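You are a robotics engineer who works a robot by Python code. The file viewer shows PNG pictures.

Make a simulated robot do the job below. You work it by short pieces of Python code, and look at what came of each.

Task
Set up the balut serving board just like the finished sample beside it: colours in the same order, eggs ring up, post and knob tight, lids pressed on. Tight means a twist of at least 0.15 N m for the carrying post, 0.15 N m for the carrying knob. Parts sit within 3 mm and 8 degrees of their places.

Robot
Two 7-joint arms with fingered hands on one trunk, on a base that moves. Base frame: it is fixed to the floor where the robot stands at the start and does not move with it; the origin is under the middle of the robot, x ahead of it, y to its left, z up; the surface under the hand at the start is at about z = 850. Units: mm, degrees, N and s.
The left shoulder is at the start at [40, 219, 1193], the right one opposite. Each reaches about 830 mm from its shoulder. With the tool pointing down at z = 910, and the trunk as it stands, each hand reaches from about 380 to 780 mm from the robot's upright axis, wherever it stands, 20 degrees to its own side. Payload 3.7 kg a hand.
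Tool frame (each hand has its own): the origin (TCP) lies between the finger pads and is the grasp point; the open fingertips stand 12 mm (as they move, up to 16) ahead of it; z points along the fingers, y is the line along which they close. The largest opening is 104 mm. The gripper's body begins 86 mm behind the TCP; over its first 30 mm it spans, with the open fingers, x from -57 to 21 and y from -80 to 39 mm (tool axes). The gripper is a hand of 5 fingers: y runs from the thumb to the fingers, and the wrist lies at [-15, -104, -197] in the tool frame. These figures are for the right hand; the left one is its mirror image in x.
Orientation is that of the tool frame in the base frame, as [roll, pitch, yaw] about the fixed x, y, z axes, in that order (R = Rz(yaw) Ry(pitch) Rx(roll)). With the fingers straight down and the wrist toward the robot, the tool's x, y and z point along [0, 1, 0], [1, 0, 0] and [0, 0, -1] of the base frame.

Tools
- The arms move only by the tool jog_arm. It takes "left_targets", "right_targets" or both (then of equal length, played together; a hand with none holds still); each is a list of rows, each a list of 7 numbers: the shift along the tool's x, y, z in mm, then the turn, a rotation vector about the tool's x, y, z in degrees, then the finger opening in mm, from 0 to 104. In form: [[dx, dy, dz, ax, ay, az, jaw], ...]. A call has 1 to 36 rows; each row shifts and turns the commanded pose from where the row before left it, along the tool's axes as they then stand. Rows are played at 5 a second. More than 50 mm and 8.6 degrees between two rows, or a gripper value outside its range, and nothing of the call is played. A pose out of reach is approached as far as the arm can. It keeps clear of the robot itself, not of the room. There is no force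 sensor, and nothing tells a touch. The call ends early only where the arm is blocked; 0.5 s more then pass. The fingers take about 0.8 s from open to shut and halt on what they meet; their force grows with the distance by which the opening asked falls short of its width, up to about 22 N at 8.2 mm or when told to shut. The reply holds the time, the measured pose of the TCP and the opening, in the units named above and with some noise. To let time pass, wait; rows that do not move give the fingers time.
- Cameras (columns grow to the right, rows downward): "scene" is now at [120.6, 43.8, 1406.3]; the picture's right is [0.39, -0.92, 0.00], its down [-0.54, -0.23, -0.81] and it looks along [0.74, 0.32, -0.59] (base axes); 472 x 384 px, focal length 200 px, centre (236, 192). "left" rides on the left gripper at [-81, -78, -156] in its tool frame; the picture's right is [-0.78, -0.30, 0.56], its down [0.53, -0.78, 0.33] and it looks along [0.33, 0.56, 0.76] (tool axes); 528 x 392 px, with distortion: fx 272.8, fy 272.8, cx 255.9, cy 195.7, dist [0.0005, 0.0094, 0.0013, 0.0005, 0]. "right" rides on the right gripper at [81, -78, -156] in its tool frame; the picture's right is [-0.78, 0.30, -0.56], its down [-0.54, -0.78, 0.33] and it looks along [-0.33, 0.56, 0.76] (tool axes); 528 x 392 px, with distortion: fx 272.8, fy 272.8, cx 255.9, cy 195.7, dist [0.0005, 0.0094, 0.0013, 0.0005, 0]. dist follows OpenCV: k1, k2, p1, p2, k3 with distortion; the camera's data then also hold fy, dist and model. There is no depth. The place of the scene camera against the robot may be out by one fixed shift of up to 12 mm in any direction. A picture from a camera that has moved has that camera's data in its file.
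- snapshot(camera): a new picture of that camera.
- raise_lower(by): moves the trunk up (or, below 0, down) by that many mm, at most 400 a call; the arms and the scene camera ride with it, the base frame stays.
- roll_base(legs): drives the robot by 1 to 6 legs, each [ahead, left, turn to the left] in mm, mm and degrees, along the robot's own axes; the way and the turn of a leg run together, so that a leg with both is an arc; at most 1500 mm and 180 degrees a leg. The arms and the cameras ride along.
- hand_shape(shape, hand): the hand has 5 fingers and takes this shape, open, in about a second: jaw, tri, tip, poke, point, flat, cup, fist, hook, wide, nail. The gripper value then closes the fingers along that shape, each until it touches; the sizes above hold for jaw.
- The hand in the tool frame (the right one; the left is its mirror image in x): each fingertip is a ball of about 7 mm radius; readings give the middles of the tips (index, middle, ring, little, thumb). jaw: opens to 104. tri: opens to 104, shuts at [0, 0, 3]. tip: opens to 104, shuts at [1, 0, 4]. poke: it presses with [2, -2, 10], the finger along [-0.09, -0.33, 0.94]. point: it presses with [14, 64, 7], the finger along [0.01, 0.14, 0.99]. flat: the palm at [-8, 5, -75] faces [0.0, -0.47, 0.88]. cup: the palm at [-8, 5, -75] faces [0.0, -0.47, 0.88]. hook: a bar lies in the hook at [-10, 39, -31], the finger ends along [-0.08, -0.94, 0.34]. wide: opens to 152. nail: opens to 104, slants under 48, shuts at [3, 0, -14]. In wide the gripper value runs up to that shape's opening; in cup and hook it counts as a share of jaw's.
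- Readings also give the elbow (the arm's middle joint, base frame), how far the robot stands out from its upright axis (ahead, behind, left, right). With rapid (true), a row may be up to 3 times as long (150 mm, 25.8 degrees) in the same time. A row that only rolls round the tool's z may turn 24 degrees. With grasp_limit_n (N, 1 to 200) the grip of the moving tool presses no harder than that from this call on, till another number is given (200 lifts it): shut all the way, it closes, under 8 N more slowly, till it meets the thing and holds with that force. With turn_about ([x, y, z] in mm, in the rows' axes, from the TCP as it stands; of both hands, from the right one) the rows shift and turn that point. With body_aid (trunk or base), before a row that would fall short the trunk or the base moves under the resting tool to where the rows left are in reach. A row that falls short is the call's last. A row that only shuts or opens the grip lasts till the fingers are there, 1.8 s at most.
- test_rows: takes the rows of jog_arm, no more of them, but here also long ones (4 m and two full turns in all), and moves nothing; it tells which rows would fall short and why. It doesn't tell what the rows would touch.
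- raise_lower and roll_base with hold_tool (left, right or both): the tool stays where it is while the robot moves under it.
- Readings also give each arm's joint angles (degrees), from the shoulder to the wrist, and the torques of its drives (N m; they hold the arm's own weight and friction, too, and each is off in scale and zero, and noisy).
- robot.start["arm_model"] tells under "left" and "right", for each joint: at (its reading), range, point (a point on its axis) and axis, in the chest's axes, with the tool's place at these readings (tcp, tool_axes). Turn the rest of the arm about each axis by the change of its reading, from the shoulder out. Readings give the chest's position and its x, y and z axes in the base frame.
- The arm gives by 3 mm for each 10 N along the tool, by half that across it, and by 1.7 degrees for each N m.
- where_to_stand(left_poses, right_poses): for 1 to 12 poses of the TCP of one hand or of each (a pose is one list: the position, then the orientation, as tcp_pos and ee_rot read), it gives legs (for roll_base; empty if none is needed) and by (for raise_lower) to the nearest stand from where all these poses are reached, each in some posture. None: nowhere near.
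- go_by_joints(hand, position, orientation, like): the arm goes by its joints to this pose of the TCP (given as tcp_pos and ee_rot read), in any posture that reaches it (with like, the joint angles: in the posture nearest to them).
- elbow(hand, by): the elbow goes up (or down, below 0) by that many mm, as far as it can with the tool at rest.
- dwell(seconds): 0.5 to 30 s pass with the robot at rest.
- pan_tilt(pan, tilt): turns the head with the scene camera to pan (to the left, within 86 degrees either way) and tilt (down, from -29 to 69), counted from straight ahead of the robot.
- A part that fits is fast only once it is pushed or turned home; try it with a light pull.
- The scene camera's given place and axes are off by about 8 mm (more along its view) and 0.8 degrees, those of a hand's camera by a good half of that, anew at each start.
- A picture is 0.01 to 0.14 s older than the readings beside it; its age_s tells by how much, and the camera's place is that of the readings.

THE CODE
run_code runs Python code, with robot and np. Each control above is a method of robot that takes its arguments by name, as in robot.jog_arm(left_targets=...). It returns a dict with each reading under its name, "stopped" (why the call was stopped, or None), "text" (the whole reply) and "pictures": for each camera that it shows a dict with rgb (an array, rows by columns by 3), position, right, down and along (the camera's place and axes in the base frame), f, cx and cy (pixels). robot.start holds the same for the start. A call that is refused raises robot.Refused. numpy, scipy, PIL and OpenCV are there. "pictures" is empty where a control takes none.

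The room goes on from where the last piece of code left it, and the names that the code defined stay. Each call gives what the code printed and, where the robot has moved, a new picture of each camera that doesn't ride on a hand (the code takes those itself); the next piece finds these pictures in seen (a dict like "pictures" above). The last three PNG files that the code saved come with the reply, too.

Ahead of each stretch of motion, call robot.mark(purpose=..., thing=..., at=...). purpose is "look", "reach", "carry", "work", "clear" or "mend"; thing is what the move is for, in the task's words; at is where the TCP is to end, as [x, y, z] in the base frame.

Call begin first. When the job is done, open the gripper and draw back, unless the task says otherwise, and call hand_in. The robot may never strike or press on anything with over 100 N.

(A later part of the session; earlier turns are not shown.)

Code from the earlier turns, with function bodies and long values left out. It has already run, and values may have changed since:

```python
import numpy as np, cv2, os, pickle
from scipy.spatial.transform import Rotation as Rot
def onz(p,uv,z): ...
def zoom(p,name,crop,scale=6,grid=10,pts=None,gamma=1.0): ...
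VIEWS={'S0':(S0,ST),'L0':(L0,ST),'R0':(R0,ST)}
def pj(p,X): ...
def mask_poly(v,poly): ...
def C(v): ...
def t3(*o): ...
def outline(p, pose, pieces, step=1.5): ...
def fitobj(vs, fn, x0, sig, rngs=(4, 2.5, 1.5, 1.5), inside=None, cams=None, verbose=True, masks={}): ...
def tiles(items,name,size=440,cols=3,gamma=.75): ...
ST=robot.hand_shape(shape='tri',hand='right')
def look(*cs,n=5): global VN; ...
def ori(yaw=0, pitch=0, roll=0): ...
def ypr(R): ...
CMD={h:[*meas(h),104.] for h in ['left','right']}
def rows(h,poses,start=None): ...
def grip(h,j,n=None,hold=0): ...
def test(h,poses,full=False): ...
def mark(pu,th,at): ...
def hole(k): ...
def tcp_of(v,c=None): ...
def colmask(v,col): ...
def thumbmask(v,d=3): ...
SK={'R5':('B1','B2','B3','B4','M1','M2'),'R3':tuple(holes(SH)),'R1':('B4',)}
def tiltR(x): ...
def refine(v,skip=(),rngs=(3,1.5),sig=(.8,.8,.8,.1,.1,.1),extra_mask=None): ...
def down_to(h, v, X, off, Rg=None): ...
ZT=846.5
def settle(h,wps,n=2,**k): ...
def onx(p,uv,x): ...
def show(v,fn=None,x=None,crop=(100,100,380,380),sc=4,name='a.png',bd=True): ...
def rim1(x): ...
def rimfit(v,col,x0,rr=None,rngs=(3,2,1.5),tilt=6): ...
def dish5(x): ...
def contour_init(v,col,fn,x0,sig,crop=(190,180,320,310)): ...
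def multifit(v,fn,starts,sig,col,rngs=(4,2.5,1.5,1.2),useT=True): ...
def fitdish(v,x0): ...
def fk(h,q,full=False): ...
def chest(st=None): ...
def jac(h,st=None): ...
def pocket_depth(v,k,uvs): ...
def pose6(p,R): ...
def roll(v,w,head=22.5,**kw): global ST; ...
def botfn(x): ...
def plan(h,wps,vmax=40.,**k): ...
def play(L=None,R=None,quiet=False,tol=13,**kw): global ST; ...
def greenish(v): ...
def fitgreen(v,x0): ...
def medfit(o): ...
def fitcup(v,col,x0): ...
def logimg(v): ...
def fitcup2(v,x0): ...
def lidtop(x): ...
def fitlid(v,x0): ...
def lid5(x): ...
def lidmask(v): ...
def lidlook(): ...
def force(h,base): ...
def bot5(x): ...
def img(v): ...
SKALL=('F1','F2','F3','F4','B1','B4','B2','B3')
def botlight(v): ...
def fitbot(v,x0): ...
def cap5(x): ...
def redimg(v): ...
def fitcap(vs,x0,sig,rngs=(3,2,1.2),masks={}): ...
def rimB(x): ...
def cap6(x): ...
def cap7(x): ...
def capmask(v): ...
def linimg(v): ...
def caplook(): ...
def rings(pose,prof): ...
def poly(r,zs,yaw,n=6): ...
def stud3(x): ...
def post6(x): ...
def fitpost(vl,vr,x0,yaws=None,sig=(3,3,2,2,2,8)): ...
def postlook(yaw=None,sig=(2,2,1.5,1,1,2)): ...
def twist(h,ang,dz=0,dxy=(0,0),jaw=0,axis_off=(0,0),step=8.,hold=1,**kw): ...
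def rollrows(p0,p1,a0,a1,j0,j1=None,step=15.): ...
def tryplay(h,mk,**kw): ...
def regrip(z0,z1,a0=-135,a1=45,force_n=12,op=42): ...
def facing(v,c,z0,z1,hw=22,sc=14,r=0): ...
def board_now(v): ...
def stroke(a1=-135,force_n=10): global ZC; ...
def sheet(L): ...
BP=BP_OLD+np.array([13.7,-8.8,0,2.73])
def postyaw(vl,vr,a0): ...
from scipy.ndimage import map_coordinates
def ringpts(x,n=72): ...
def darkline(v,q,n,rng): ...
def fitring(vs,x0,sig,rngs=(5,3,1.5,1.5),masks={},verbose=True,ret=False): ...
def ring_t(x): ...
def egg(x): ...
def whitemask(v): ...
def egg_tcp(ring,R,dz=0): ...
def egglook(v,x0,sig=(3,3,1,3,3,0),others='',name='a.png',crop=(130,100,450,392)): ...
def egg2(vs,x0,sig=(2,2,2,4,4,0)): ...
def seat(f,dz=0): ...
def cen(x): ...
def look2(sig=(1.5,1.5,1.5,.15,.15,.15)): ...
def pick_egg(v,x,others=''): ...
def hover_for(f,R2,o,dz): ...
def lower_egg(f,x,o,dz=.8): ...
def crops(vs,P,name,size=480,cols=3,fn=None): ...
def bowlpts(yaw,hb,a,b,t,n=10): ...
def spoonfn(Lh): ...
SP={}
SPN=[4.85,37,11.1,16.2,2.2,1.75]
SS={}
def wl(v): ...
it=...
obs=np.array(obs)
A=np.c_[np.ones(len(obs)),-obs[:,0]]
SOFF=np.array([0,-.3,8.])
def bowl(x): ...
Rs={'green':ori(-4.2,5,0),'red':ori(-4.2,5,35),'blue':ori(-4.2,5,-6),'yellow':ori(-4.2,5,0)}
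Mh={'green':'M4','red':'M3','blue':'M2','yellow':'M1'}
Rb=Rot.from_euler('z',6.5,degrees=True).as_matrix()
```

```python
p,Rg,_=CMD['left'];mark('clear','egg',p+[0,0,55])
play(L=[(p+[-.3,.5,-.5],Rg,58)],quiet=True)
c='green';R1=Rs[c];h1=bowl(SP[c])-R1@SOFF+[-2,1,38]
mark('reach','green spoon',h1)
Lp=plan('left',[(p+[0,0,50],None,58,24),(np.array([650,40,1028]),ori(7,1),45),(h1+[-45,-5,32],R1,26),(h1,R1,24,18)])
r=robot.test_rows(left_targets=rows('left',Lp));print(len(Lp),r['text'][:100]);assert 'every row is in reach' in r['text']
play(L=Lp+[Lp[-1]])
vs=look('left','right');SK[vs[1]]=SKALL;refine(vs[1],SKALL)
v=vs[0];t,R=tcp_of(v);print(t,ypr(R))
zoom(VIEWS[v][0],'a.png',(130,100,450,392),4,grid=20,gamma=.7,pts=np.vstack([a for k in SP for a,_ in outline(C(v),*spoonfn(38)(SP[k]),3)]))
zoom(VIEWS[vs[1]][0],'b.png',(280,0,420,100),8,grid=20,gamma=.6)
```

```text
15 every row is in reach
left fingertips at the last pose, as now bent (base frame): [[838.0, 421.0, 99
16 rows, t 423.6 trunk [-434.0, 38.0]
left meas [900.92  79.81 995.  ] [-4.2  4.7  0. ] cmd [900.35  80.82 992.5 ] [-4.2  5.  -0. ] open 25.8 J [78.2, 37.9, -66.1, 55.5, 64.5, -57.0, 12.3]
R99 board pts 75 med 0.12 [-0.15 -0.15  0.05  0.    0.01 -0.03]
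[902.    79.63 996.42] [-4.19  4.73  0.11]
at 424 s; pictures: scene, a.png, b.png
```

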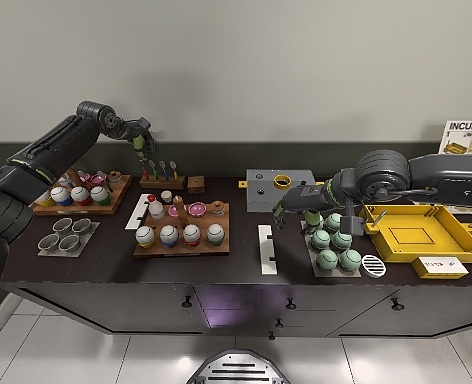

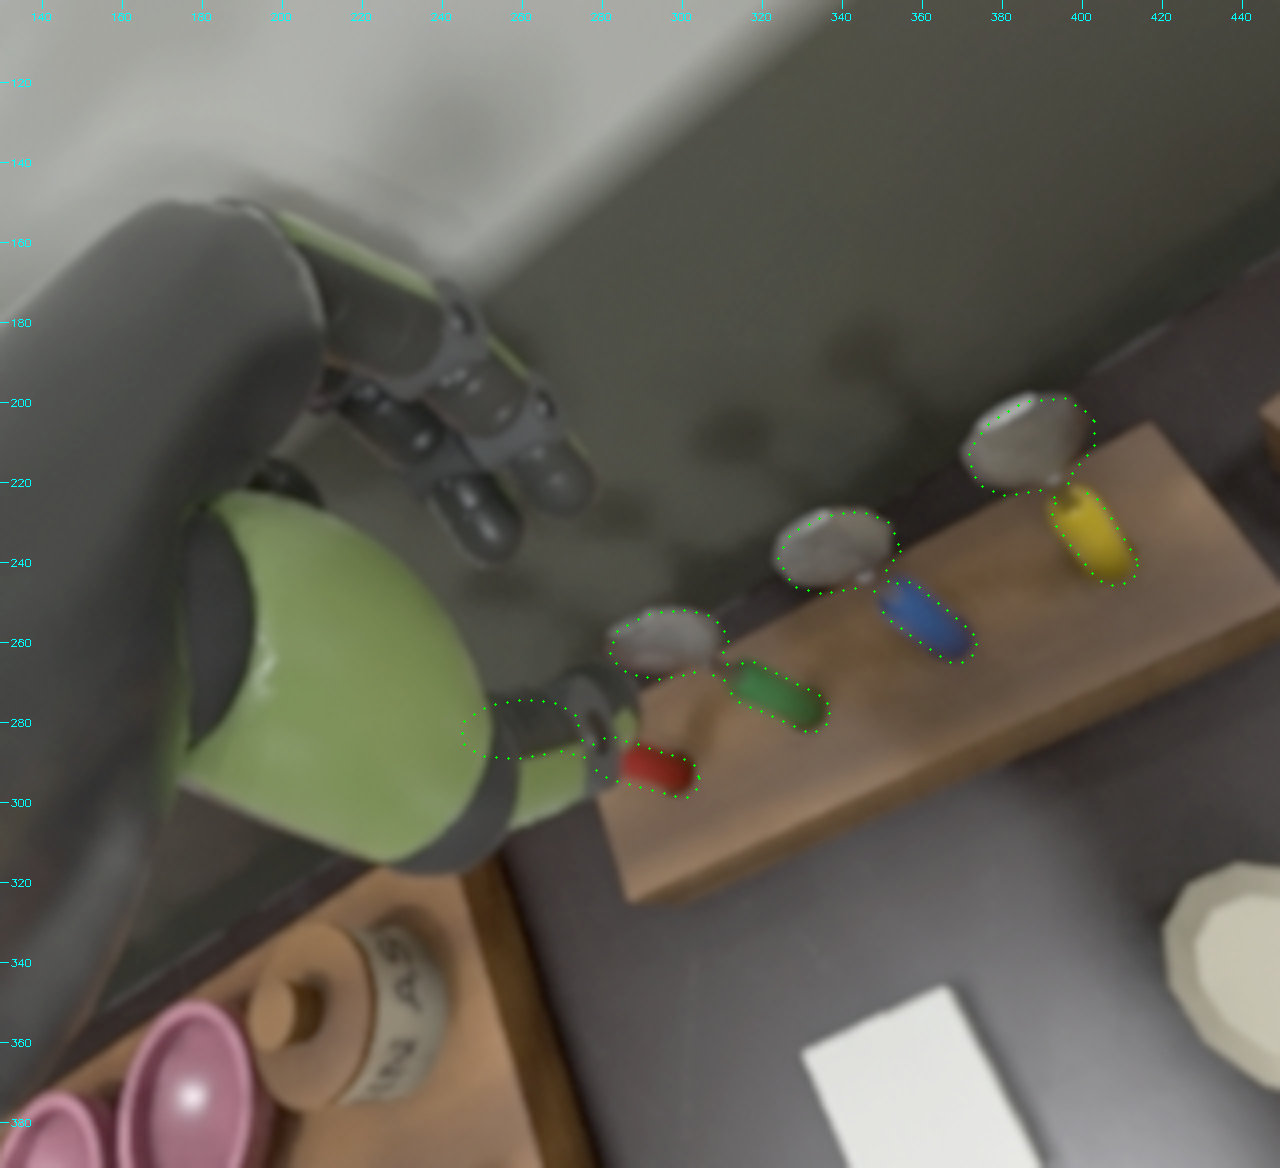

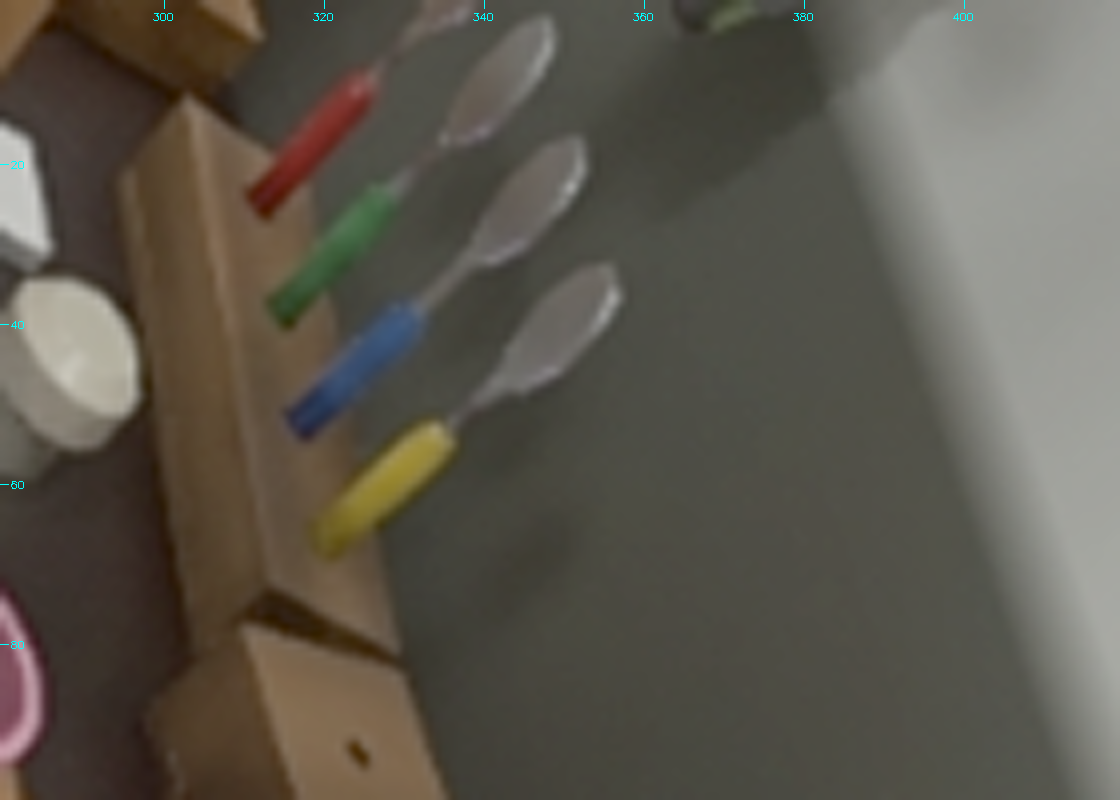

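```python
def spoonlook(vs,x0,Lh=38,sig=(2,2,1.5,2,2,4),rngs=(3,2,1.2,1.),crop=(200,170,400,340),masks=None,sc=6):
    mk={k:thumbmask(k) for k in vs if k[0]=='L'} if masks is None else masks
    x=fitobj(vs,spoonfn(Lh),x0[:6],sig,rngs=rngs,masks=mk)
    t,R=tcp_of(vs[0]);print('tcp',t,ypr(R),'bowl in tool',R.T@(bowl(x)-t))
    zoom(VIEWS[vs[0]][0],'a.png',crop,sc,grid=20,gamma=.7,pts=np.vstack([a for a,_ in outline(C(vs[0]),*spoonfn(Lh)(x),2.5)]))
    if len(vs)>1: tiles([(k,*spoonfn(Lh)(x)) for k in vs[1:]],'b.png',size=700,cols=len(vs)-1,gamma=.65)
    return x
x=fitobj([v],spoonfn(38),SP[c],[2,2,.5,.5,.5,2],rngs=(2,1.2,1.),masks={v:thumbmask(v)})
g=down_to('left',v,bowl(x),SOFF);print(g)
mark('reach','green spoon',g)
settle('left',[(g+[0,0,22],None,None,18),(g,None,None,12)],n=1)
vs=look('left','right');SK[vs[1]]=SKALL;refine(vs[1],SKALL)
x=spoonlook(vs[:1],x,sig=(2,2,1,.5,.5,2));print(ST['left_fingertips'])
zoom(VIEWS[vs[1]][0],'b.png',(280,0,420,100),8,grid=20,gamma=.6)
```

```text
[903.3   80.22 909.62  -0.79   0.15  -4.23] n 39 med 0.19 sd [0.24 0.2  0.49 0.22 0.17]
[901.39  81.93 950.69]
6 rows, t 425.5 trunk [-434.0, 38.0]
left meas [900.38  78.51 954.3 ] [-4.11  4.7   0.1 ] cmd [901.39  81.93 950.69] [-4.2  5.  -0. ] open 25.8 J [75.4, 37.9, -68.9, 54.7, 64.9, -51.9, 13.1]
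R100 board pts 75 med 0.11 [-0.07 -0.12  0.02  0.01  0.01 -0.04]
[903.55  80.92 908.44  -1.22  -0.37  -6.49] n 55 med 0.26 sd [0.43 0.31 0.8  0.18 0.25]
tcp [901.11  80.54 953.53] [-4.12  4.73  0.04] bowl in tool [1.32 1.43 8.24]
[[-9.2, 19.9, 4.1], [9.2, 19.5, 3.6], [25.0, -7.6, -56.2], [36.9, -8.0, -62.1], [0.2, -20.3, 2.8]]
at 426 s; pictures: scene, a.png, b.png
```

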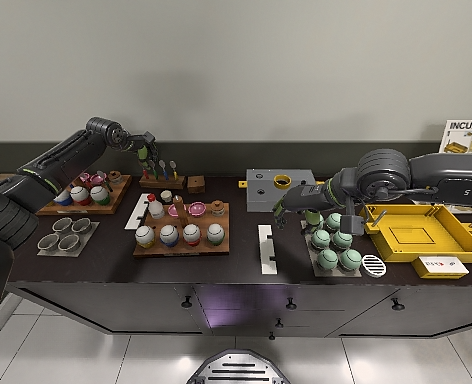

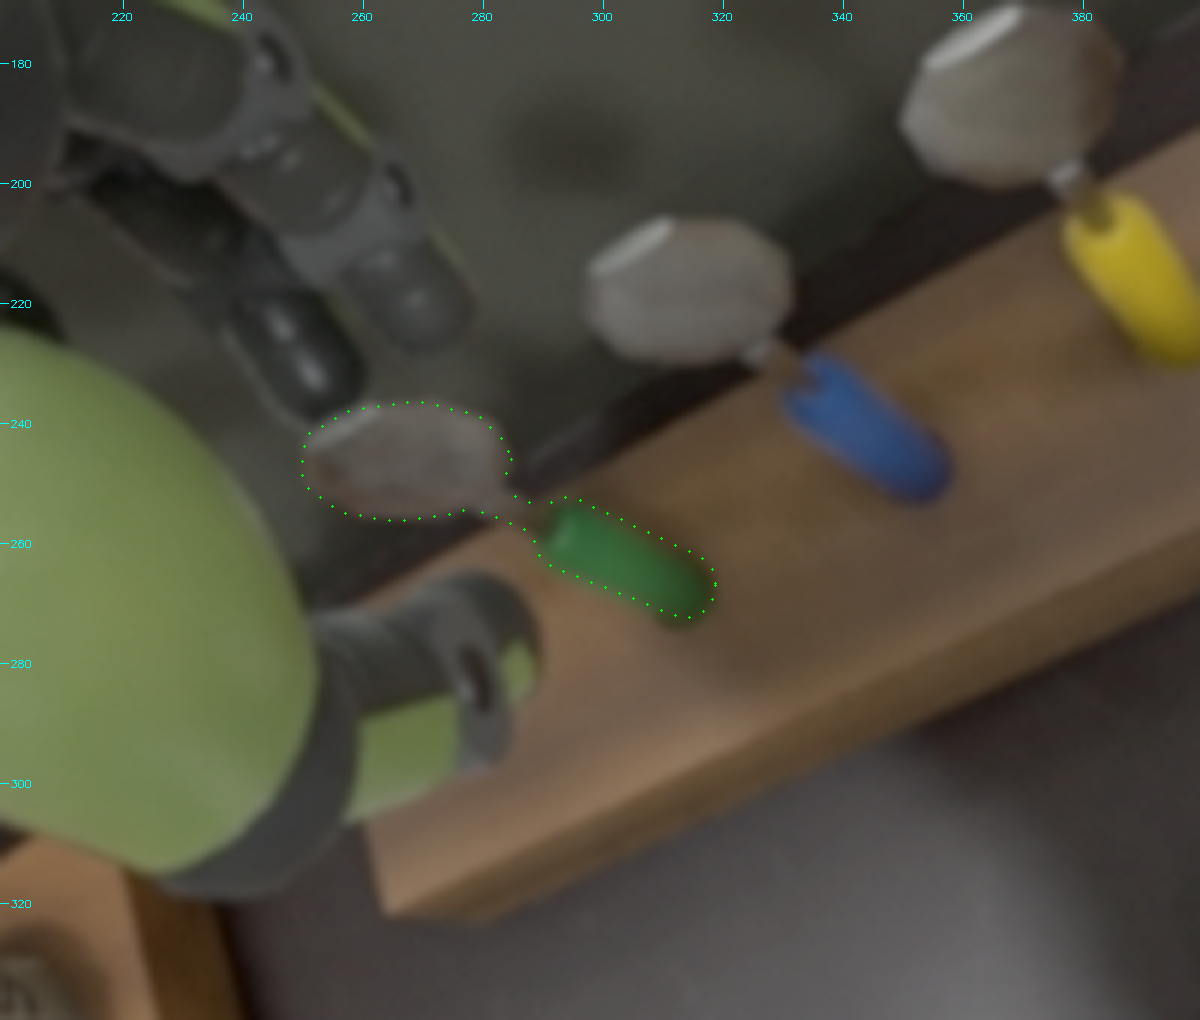

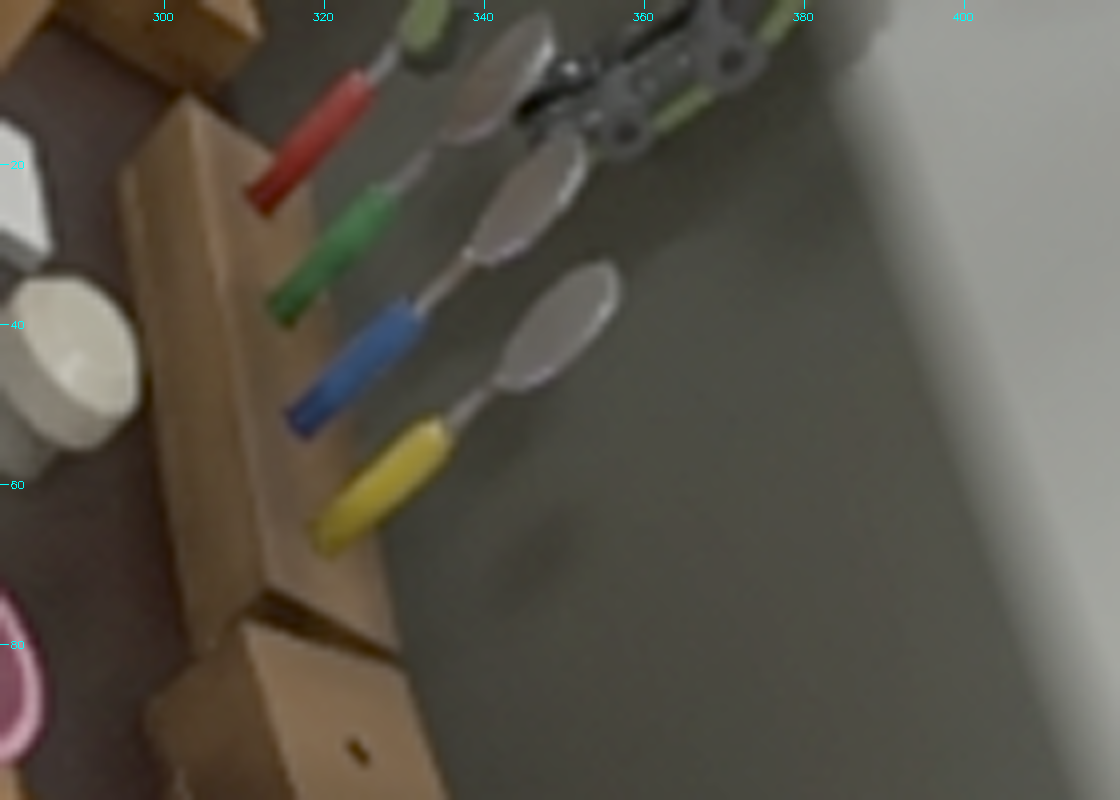

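```python
grip('left',0,4)
vs=look('left','right');SK[vs[1]]=SKALL;refine(vs[1],SKALL)
x=spoonlook(vs,x,sig=(2,2,1,3,3,4))
```

```text
1 rows, t 427.0 trunk [-434.0, 38.0]
left meas [900.51  78.57 954.1 ] [-4.11  4.6   0.1 ] cmd [901.39  81.93 950.69] [-4.2  5.  -0. ] open 0.6 J [75.4, 37.8, -68.9, 54.6, 64.9, -51.9, 13.1]
tips [[-10.1, 7.0, 4.5], [9.6, 5.8, 4.6], [25.3, -6.9, -58.6], [37.1, -7.6, -63.6], [0.2, -9.2, 3.3]]
R101 board pts 75 med 0.13 [-0.13 -0.16  0.    0.    0.01 -0.03]
[900.36  80.02 908.99   0.59  -1.64 -11.53] n 83 med 0.33 sd [0.32 0.28 0.48 0.26 0.3 ]
tcp [901.18  80.6  953.29] [-4.12  4.71  0.04] bowl in tool [-1.09 -2.4   7.14]
at 427 s; pictures: scene, a.png, b.png
```

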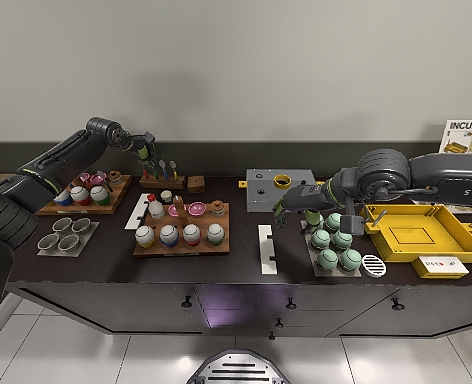

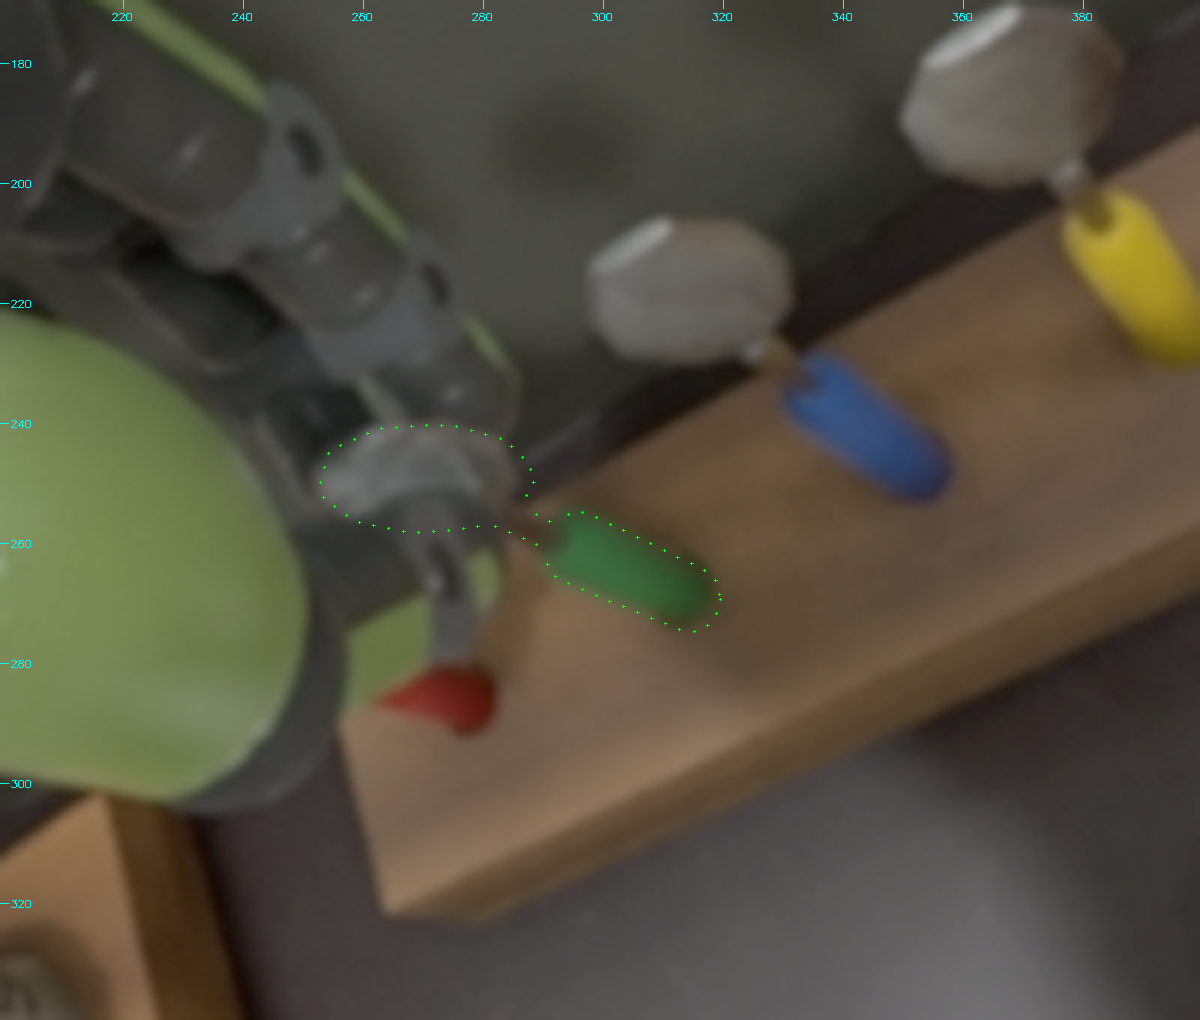

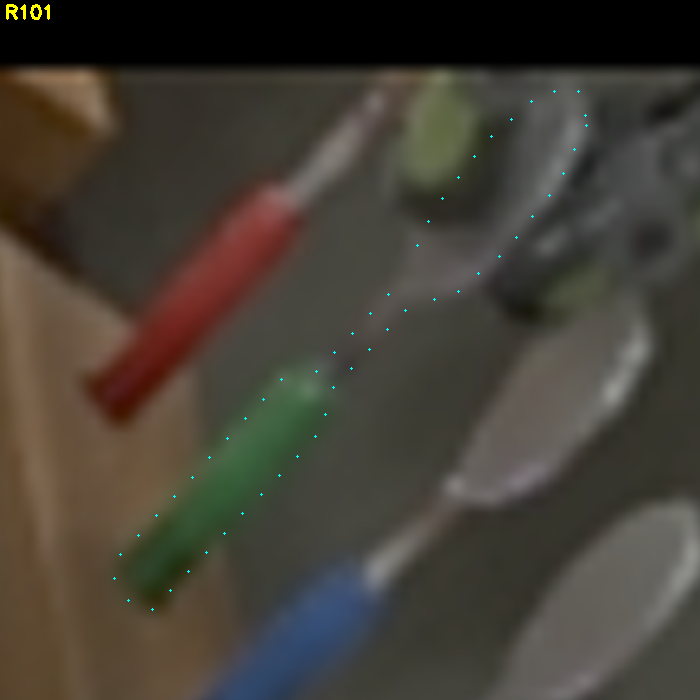

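```python
mark('carry','green spoon',hole('M4')+[0,0,89.5])
p=CMD['left'][0]
settle('left',[(p+[.8,0,24],None,None,8),(p+[-4,0,42],None,None,14)],n=1)
vs=look('left','right');SK[vs[1]]=SKALL;refine(vs[1],SKALL)
t,R=tcp_of(vs[0]);x0=np.r_[t+R@[-1,-2.4,7.1]-[-1,0,37],0.6,-1.6,-6]
zoom(VIEWS[vs[1]][0],'c.png',(280,0,420,100),8,grid=20,gamma=.6)
x=spoonlook(vs,x0,Lh=60,sig=(2,2,1,4,4,4),rngs=(5,3,2,1.2,1.))
```

```text
7 rows, t 428.6 trunk [-434.0, 38.0]
left meas [896.42  79.4  996.9 ] [-4.01  4.6   0.1 ] cmd [897.39  81.93 992.69] [-4.2  5.  -0. ] open 0.0 J [78.7, 39.2, -67.6, 57.6, 65.1, -57.0, 13.8]
R102 board pts 75 med 0.11 [-0.1  -0.11  0.02  0.01  0.01 -0.03]
[895.4   83.02 951.33   2.13   0.31  -1.18] n 88 med 0.22 sd [0.39 0.35 0.41 0.41 0.26]
tcp [897.76  80.56 995.76] [-4.15  4.71  0.15] bowl in tool [ 0.91 -2.84  7.24]
at 429 s; pictures: scene, c.png, a.png, b.png
```

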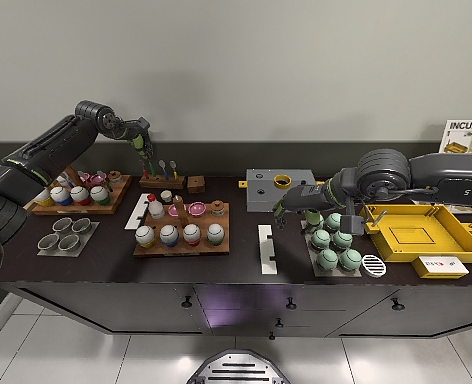

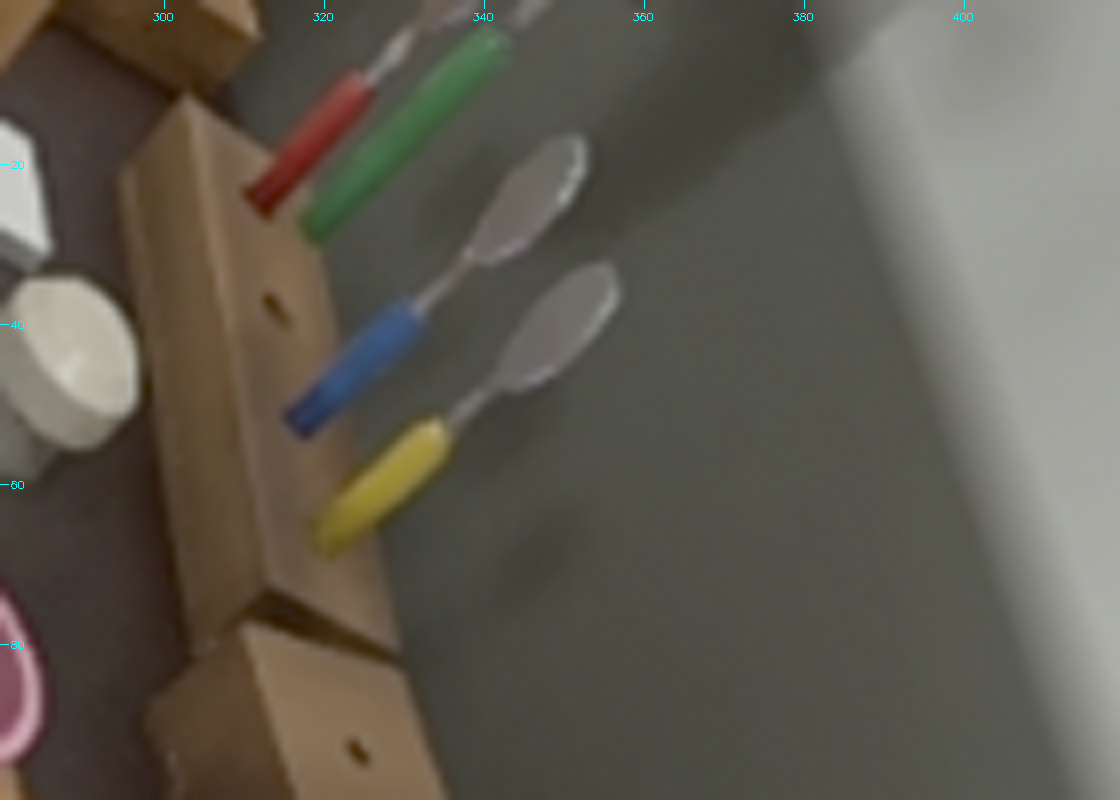

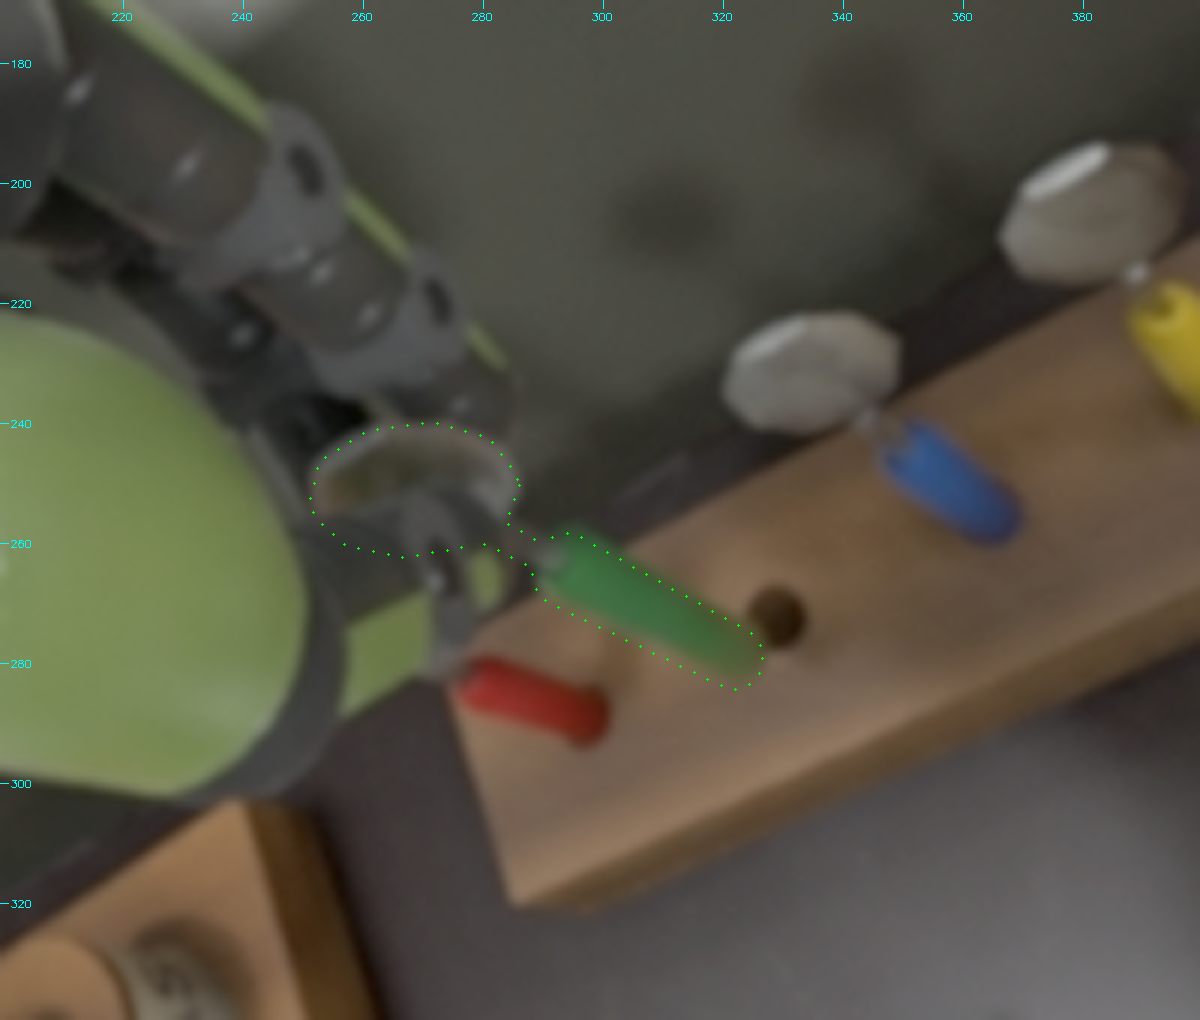

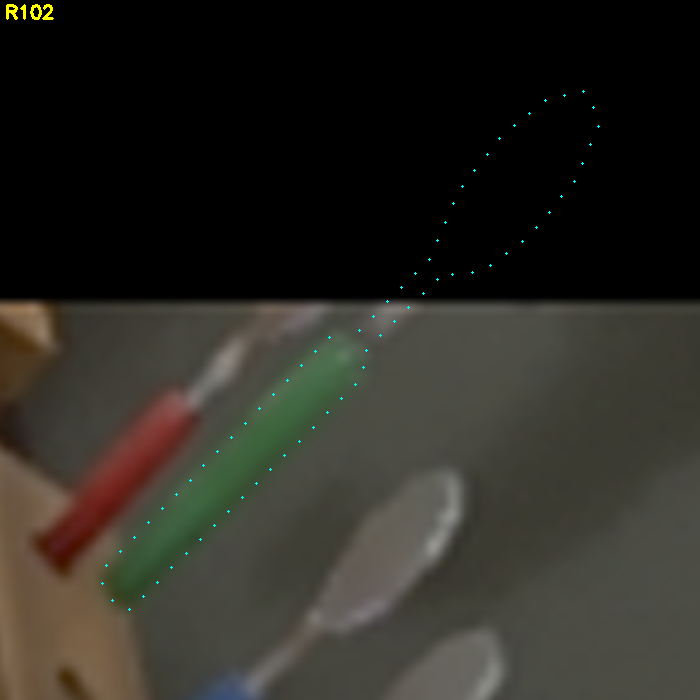

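```python
LH=60.
def tip(x): return x[:3]-tiltR(x)@[0,0,LH]
def inhand(v,x):
    t,R=tcp_of(v);return R.T@(x[:3]-t),R.T@tiltR(x)@Rot.from_euler('z',x[5],degrees=True).as_matrix()
def from_hand(v,ih):
    t,R=tcp_of(v);M=R@ih[1];a=M[:,2];rv=np.cross([0,0,1],a);rv=np.degrees(rv/np.linalg.norm(rv)*np.arcsin(np.linalg.norm(rv)));x=np.r_[t+R@ih[0],rv[:2],0.];M2=tiltR(x).T@M;x[5]=np.degrees(np.arctan2(M2[1,0],M2[0,0]));return x
def carry_pose(v,x,hk,dz,dyaw=6.5,level=1.):
    t,R=tcp_of(v);dR=Rot.from_euler('z',dyaw,degrees=True).as_matrix()@Rot.from_rotvec(-level*np.radians([x[3],x[4],0])).as_matrix()
    return hole(hk)+[0,0,dz]-dR@(tip(x)-t),dR@CMD['left'][1]
ih=inhand(vs[0],x)
h2,R2=carry_pose(vs[0],x,'M4',16);h2=h2+[0,1.2,-4.5];print(h2,ypr(R2))
p=CMD['left'][0]
Lp=plan('left',[(p+[-55,-15,35],None,None,30),(np.array([785,-110,1055]),R2,None,42),(h2+[8,0,66],R2,None,36),(h2,R2,None,16)])
r=robot.test_rows(left_targets=rows('left',Lp));print(len(Lp),r['text'][:100]);assert 'every row is in reach' in r['text']
play(L=Lp+[Lp[-1]])
vs=look2();x=spoonlook(vs,from_hand(vs[0],ih),Lh=60,sig=(1.5,1.5,1,2,2,4),rngs=(3,2,1.2,1.));print('tip-hole',tip(x)-hole('M4'))
```

```text
[ 681.72 -172.94  986.83] [ 2.49  5.46 -2.11]
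17 every row is in reach
left fingertips at the last pose, as now bent (base frame): [[706.0, 94.0, 988
18 rows, t 433.1 trunk [-434.0, 38.0]
left meas [ 681.87 -173.87  992.3 ] [ 2.29  5.3  -2.11] cmd [ 681.72 -172.94  986.83] [ 2.49  5.46 -2.11] open 0.0 J [75.9, 31.8, -76.8, 118.0, 39.6, -93.7, 81.6]
L103 board pts 88 med 0.06 [-0.52 -0.42  0.55  0.05  0.   -0.  ]
R103 board pts 68 med 0.09 [ 0.95 -0.37  0.36 -0.02 -0.04 -0.03]
[ 680.09 -175.25  948.01    0.06   -0.49   -2.24] n 166 med 0.30 sd [0.18 0.19 0.31 0.13 0.11]
tcp [ 681.93 -174.9   992.3 ] [ 2.27  5.29 -1.99] bowl in tool [-0.06 -2.83  7.07]
tip-hole [ 1.09 -1.62 17.18]
at 433 s; pictures: scene, a.png, b.png
```

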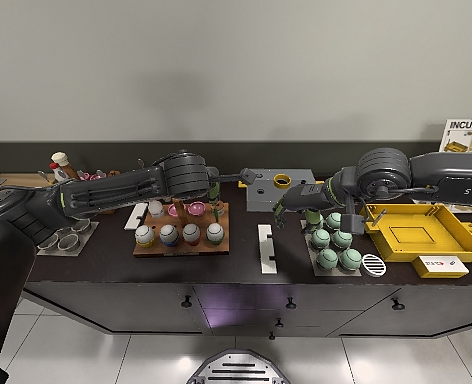

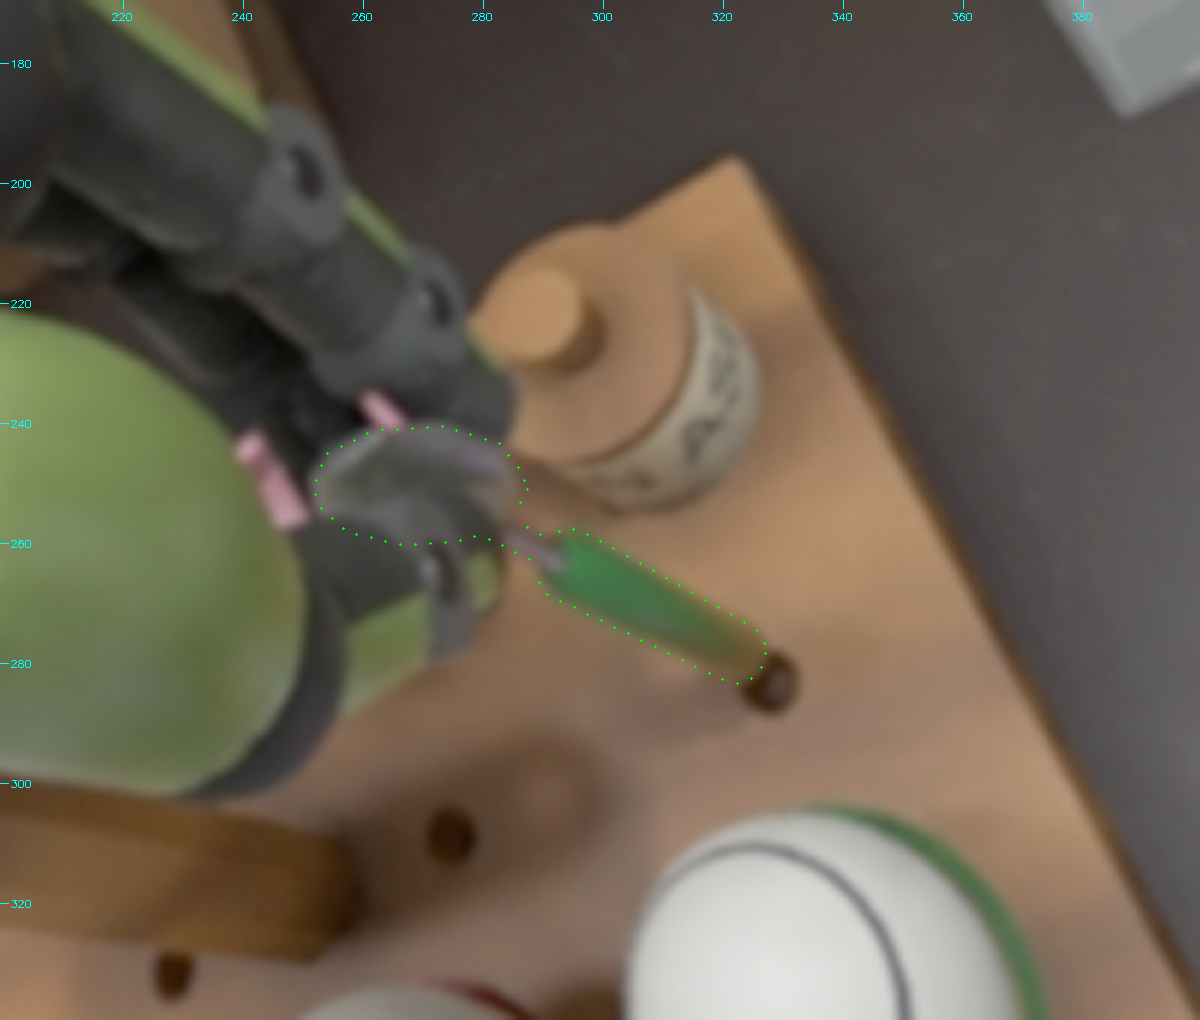

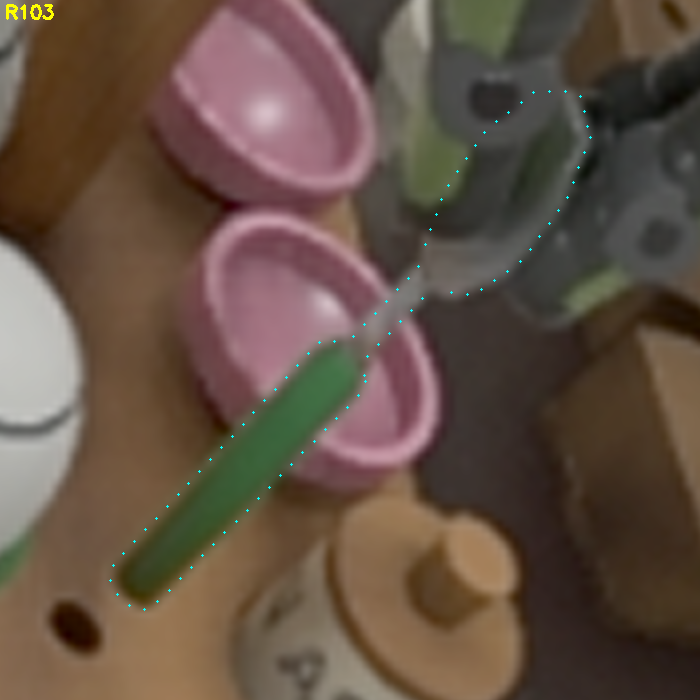

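```python
HD=[4.6,3.7,60.,25.]  # top r, bottom r, length, taper length
def handlefn(y):
    r,rb,L,tp=y[5:9] if len(y)>5 else HD
    return y[:5],[([(rb-.7,-L),(rb,-L+1),(r,-L+tp),(r,-2.5),(r-1.5,0)],True)]
def holefn(y): return [y[0],y[1],BP[2],0,0],[([(y[2],0),(y[2],.01)],True)]
mkL=mask_poly(vs[0],[(0,0),(300,0),(300,250),(284,275),(0,392)])
y=fitobj(list(vs),handlefn,[*x[:5]]+HD,[1,1,1,1,1,.5,1,2,15],rngs=(2,1.5,1.2,1.),masks={vs[0]:mkL})
hh=fitobj(list(vs),holefn,[*hole('M4')[:2],5.5],[1,1,.5],rngs=(2,1.2,1.));print(hh[:2]-hole('M4')[:2])
tiles([(k,*handlefn(y)) for k in vs]+[(k,*holefn(hh)) for k in vs],'a.png',size=600,cols=2,gamma=.65)
LH=y[7];print(tip(y)-hole('M4'))
```

```text
[ 679.64 -175.56  949.91   -1.23    0.13    4.69    4.11   60.73   29.13] n 114 med 0.10 sd [0.35 0.32 0.44 0.39 0.4 ]
[ 679.49 -173.58    5.47] n 33 med 0.09 sd [0.12 0.11 0.08]
[-0.02 -0.01]
[-0.02 -3.3  18.36]
at 433 s; pictures: a.png
```

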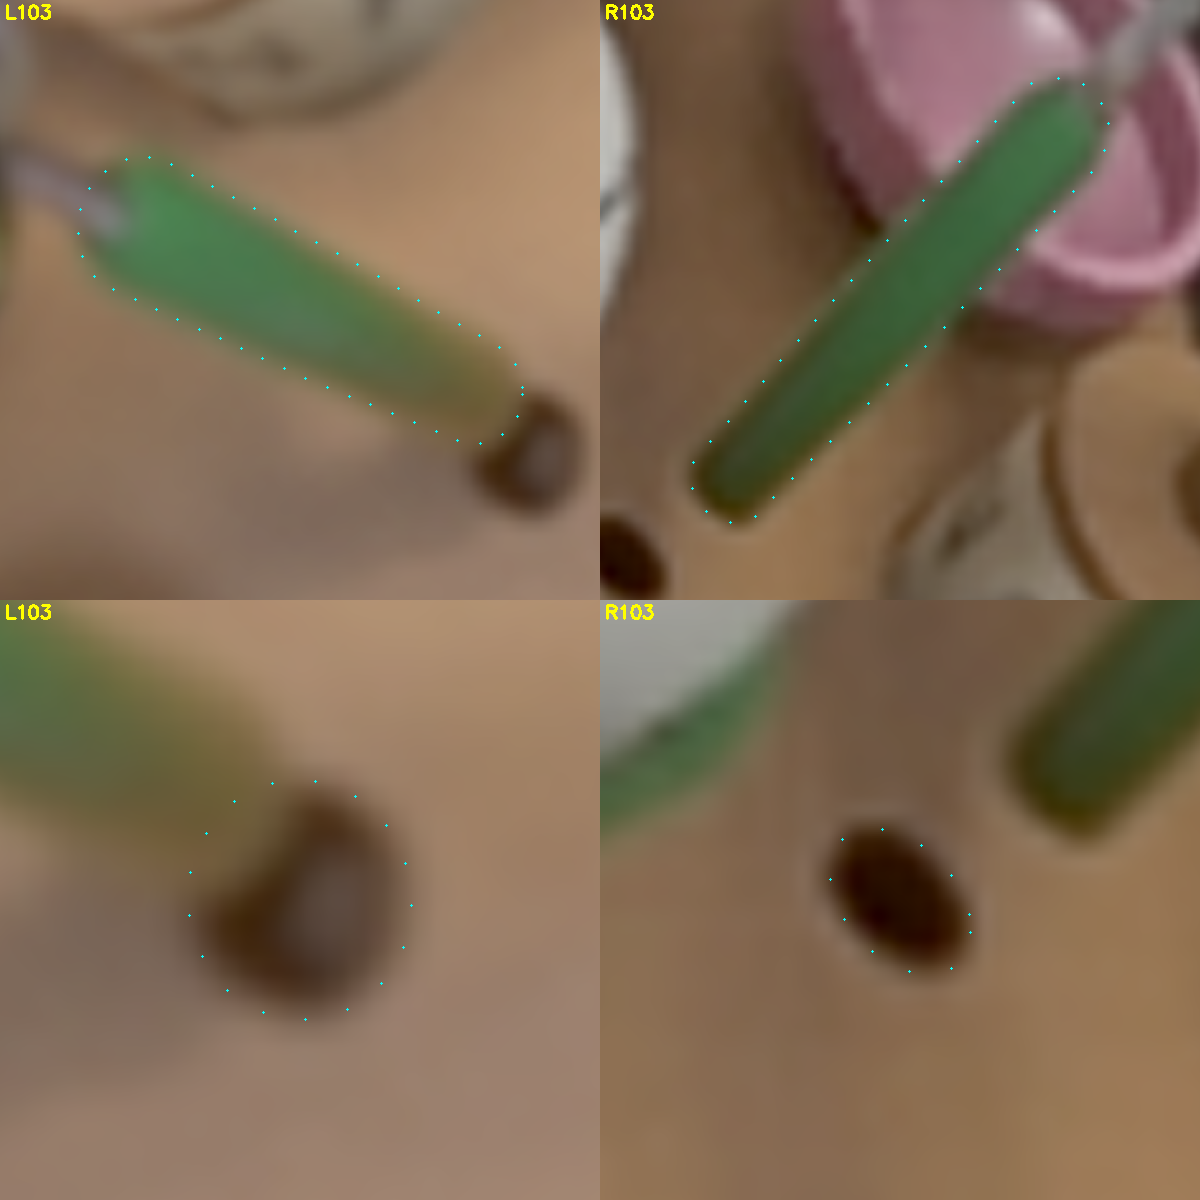

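```python
HD=[4.69,4.1,60.3,29.];LH=60.3
def hfit(vs,x0,sig=(1.5,1.5,.4,1,1),mk=None,name='a.png',hk=None):
    mk=mk if mk is not None else {vs[0]:mask_poly(vs[0],[(0,0),(300,0),(300,250),(284,275),(0,392)])}
    y=fitobj(list(vs),handlefn,x0[:5],sig,rngs=(2,1.5,1.2,1.),masks=mk);y=np.r_[y,x0[5]]
    it=[(k,y[:5],handlefn(y[:5])[1]+([(np.array(rings([0,0,0],[(5.47,0)]))@tiltR(y)+tiltR(y).T@(hole(hk)-y[:3]),True)] if hk else [])) for k in vs]
    tiles(it,name,size=600,cols=len(vs),gamma=.65)
    if hk: print('tip-hole',tip(y)-hole(hk))
    return y
x=hfit(vs,np.r_[680,-175.3,948.6,0,0,x[5]],hk='M4');ih=inhand(vs[0],x)
d=hole('M4')+[0,0,3]-tip(x);p=CMD['left'][0];print(d)
mark('carry','green spoon',p+d-[0,0,18])
settle('left',[(p+d,None,None,6)],n=1)
vs=look2();x=hfit(vs,from_hand(vs[0],ih),sig=(.7,.7,.4,.7,.7),hk='M4')
```

```text
[ 679.96 -175.27  949.22   -1.43    0.38] n 114 med 0.09 sd [0.31 0.28 0.3  0.28 0.3 ]
tip-hole [ 0.05 -3.21 18.11]
[ -0.05   3.21 -15.11]
4 rows, t 434.0 trunk [-434.0, 38.0]
left meas [ 681.47 -170.14  975.6 ] [ 2.29  5.3  -2.11] cmd [ 681.67 -169.72  971.71] [ 2.49  5.46 -2.11] open 0.0 J [74.4, 32.7, -78.7, 118.0, 37.5, -91.6, 82.4]
L104 board pts 79 med 0.05 [-0.55 -0.54  0.55  0.06  0.03  0.01]
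R104 board pts 60 med 0.10 [ 0.88 -0.31  0.25 -0.02 -0.05 -0.03]
[ 680.34 -172.7   933.02   -3.36    0.36] n 109 med 0.18 sd [0.29 0.29 0.31 0.3  0.31]
tip-hole [ 0.44 -2.67  2.  ]
at 434 s; pictures: scene, a.png
```

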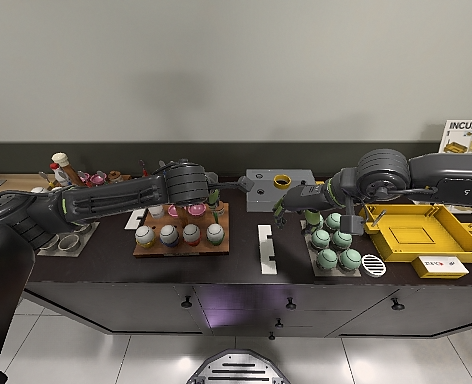

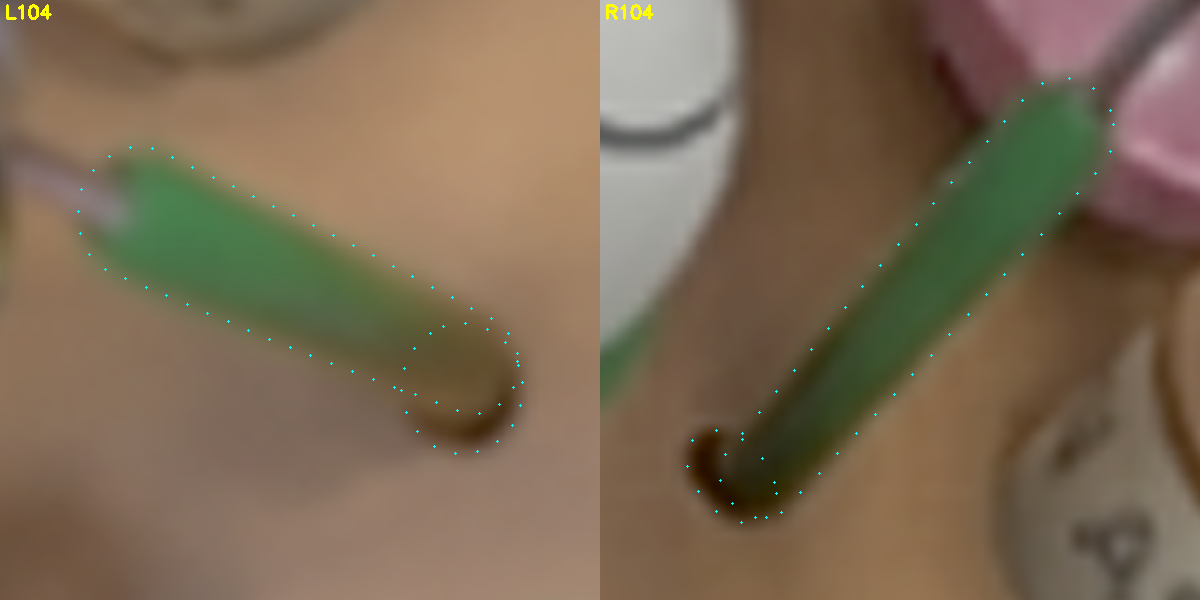

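```python
def hmask(v,hk,r=7.5,left=True):
    m=np.zeros((392,528),np.uint8);q=pj(C(v),rings(hole(hk),[(r,0)]));cv2.fillConvexPoly(m,cv2.convexHull(np.round(q).astype(np.int32)),1)
    if v[0]=='L': m|=mask_poly(v,[(0,0),(300,0),(300,250),(284,275),(0,392)]).astype(np.uint8)
    return m
xp=from_hand(vs[0],ih);print('pred',tip(xp)-hole('M4'))
x=hfit(vs,xp,sig=(.5,.5,.3,.4,.4),mk={k:hmask(k,'M4') for k in vs},hk='M4')
zoom(VIEWS[vs[0]][0],'b.png',(300,262,340,296),24,grid=5,gamma=.7,pts=np.vstack([pj(C(vs[0]),rings(hole('M4'),[(5.47,0)])),pj(C(vs[0]),rings(tip(xp),[(3.8,0.5)]))]))
q=pj(C(vs[1]),hole('M4')[None])[0].astype(int)
zoom(VIEWS[vs[1]][0],'c.png',(q[0]-14,q[1]-18,q[0]+22,q[1]+10),26,grid=5,gamma=.55,pts=np.vstack([pj(C(vs[1]),rings(hole('M4'),[(5.47,0)])),pj(C(vs[1]),rings(tip(xp),[(3.8,0.5)]))]))
```

```text
pred [-0.   -0.05  1.57]
[ 680.57 -172.54  932.97   -2.32   -0.45] n 89 med 0.19 sd [0.25 0.26 0.25 0.28 0.29]
tip-hole [ 1.53 -1.42  1.89]
at 434 s; pictures: a.png, b.png, c.png
```

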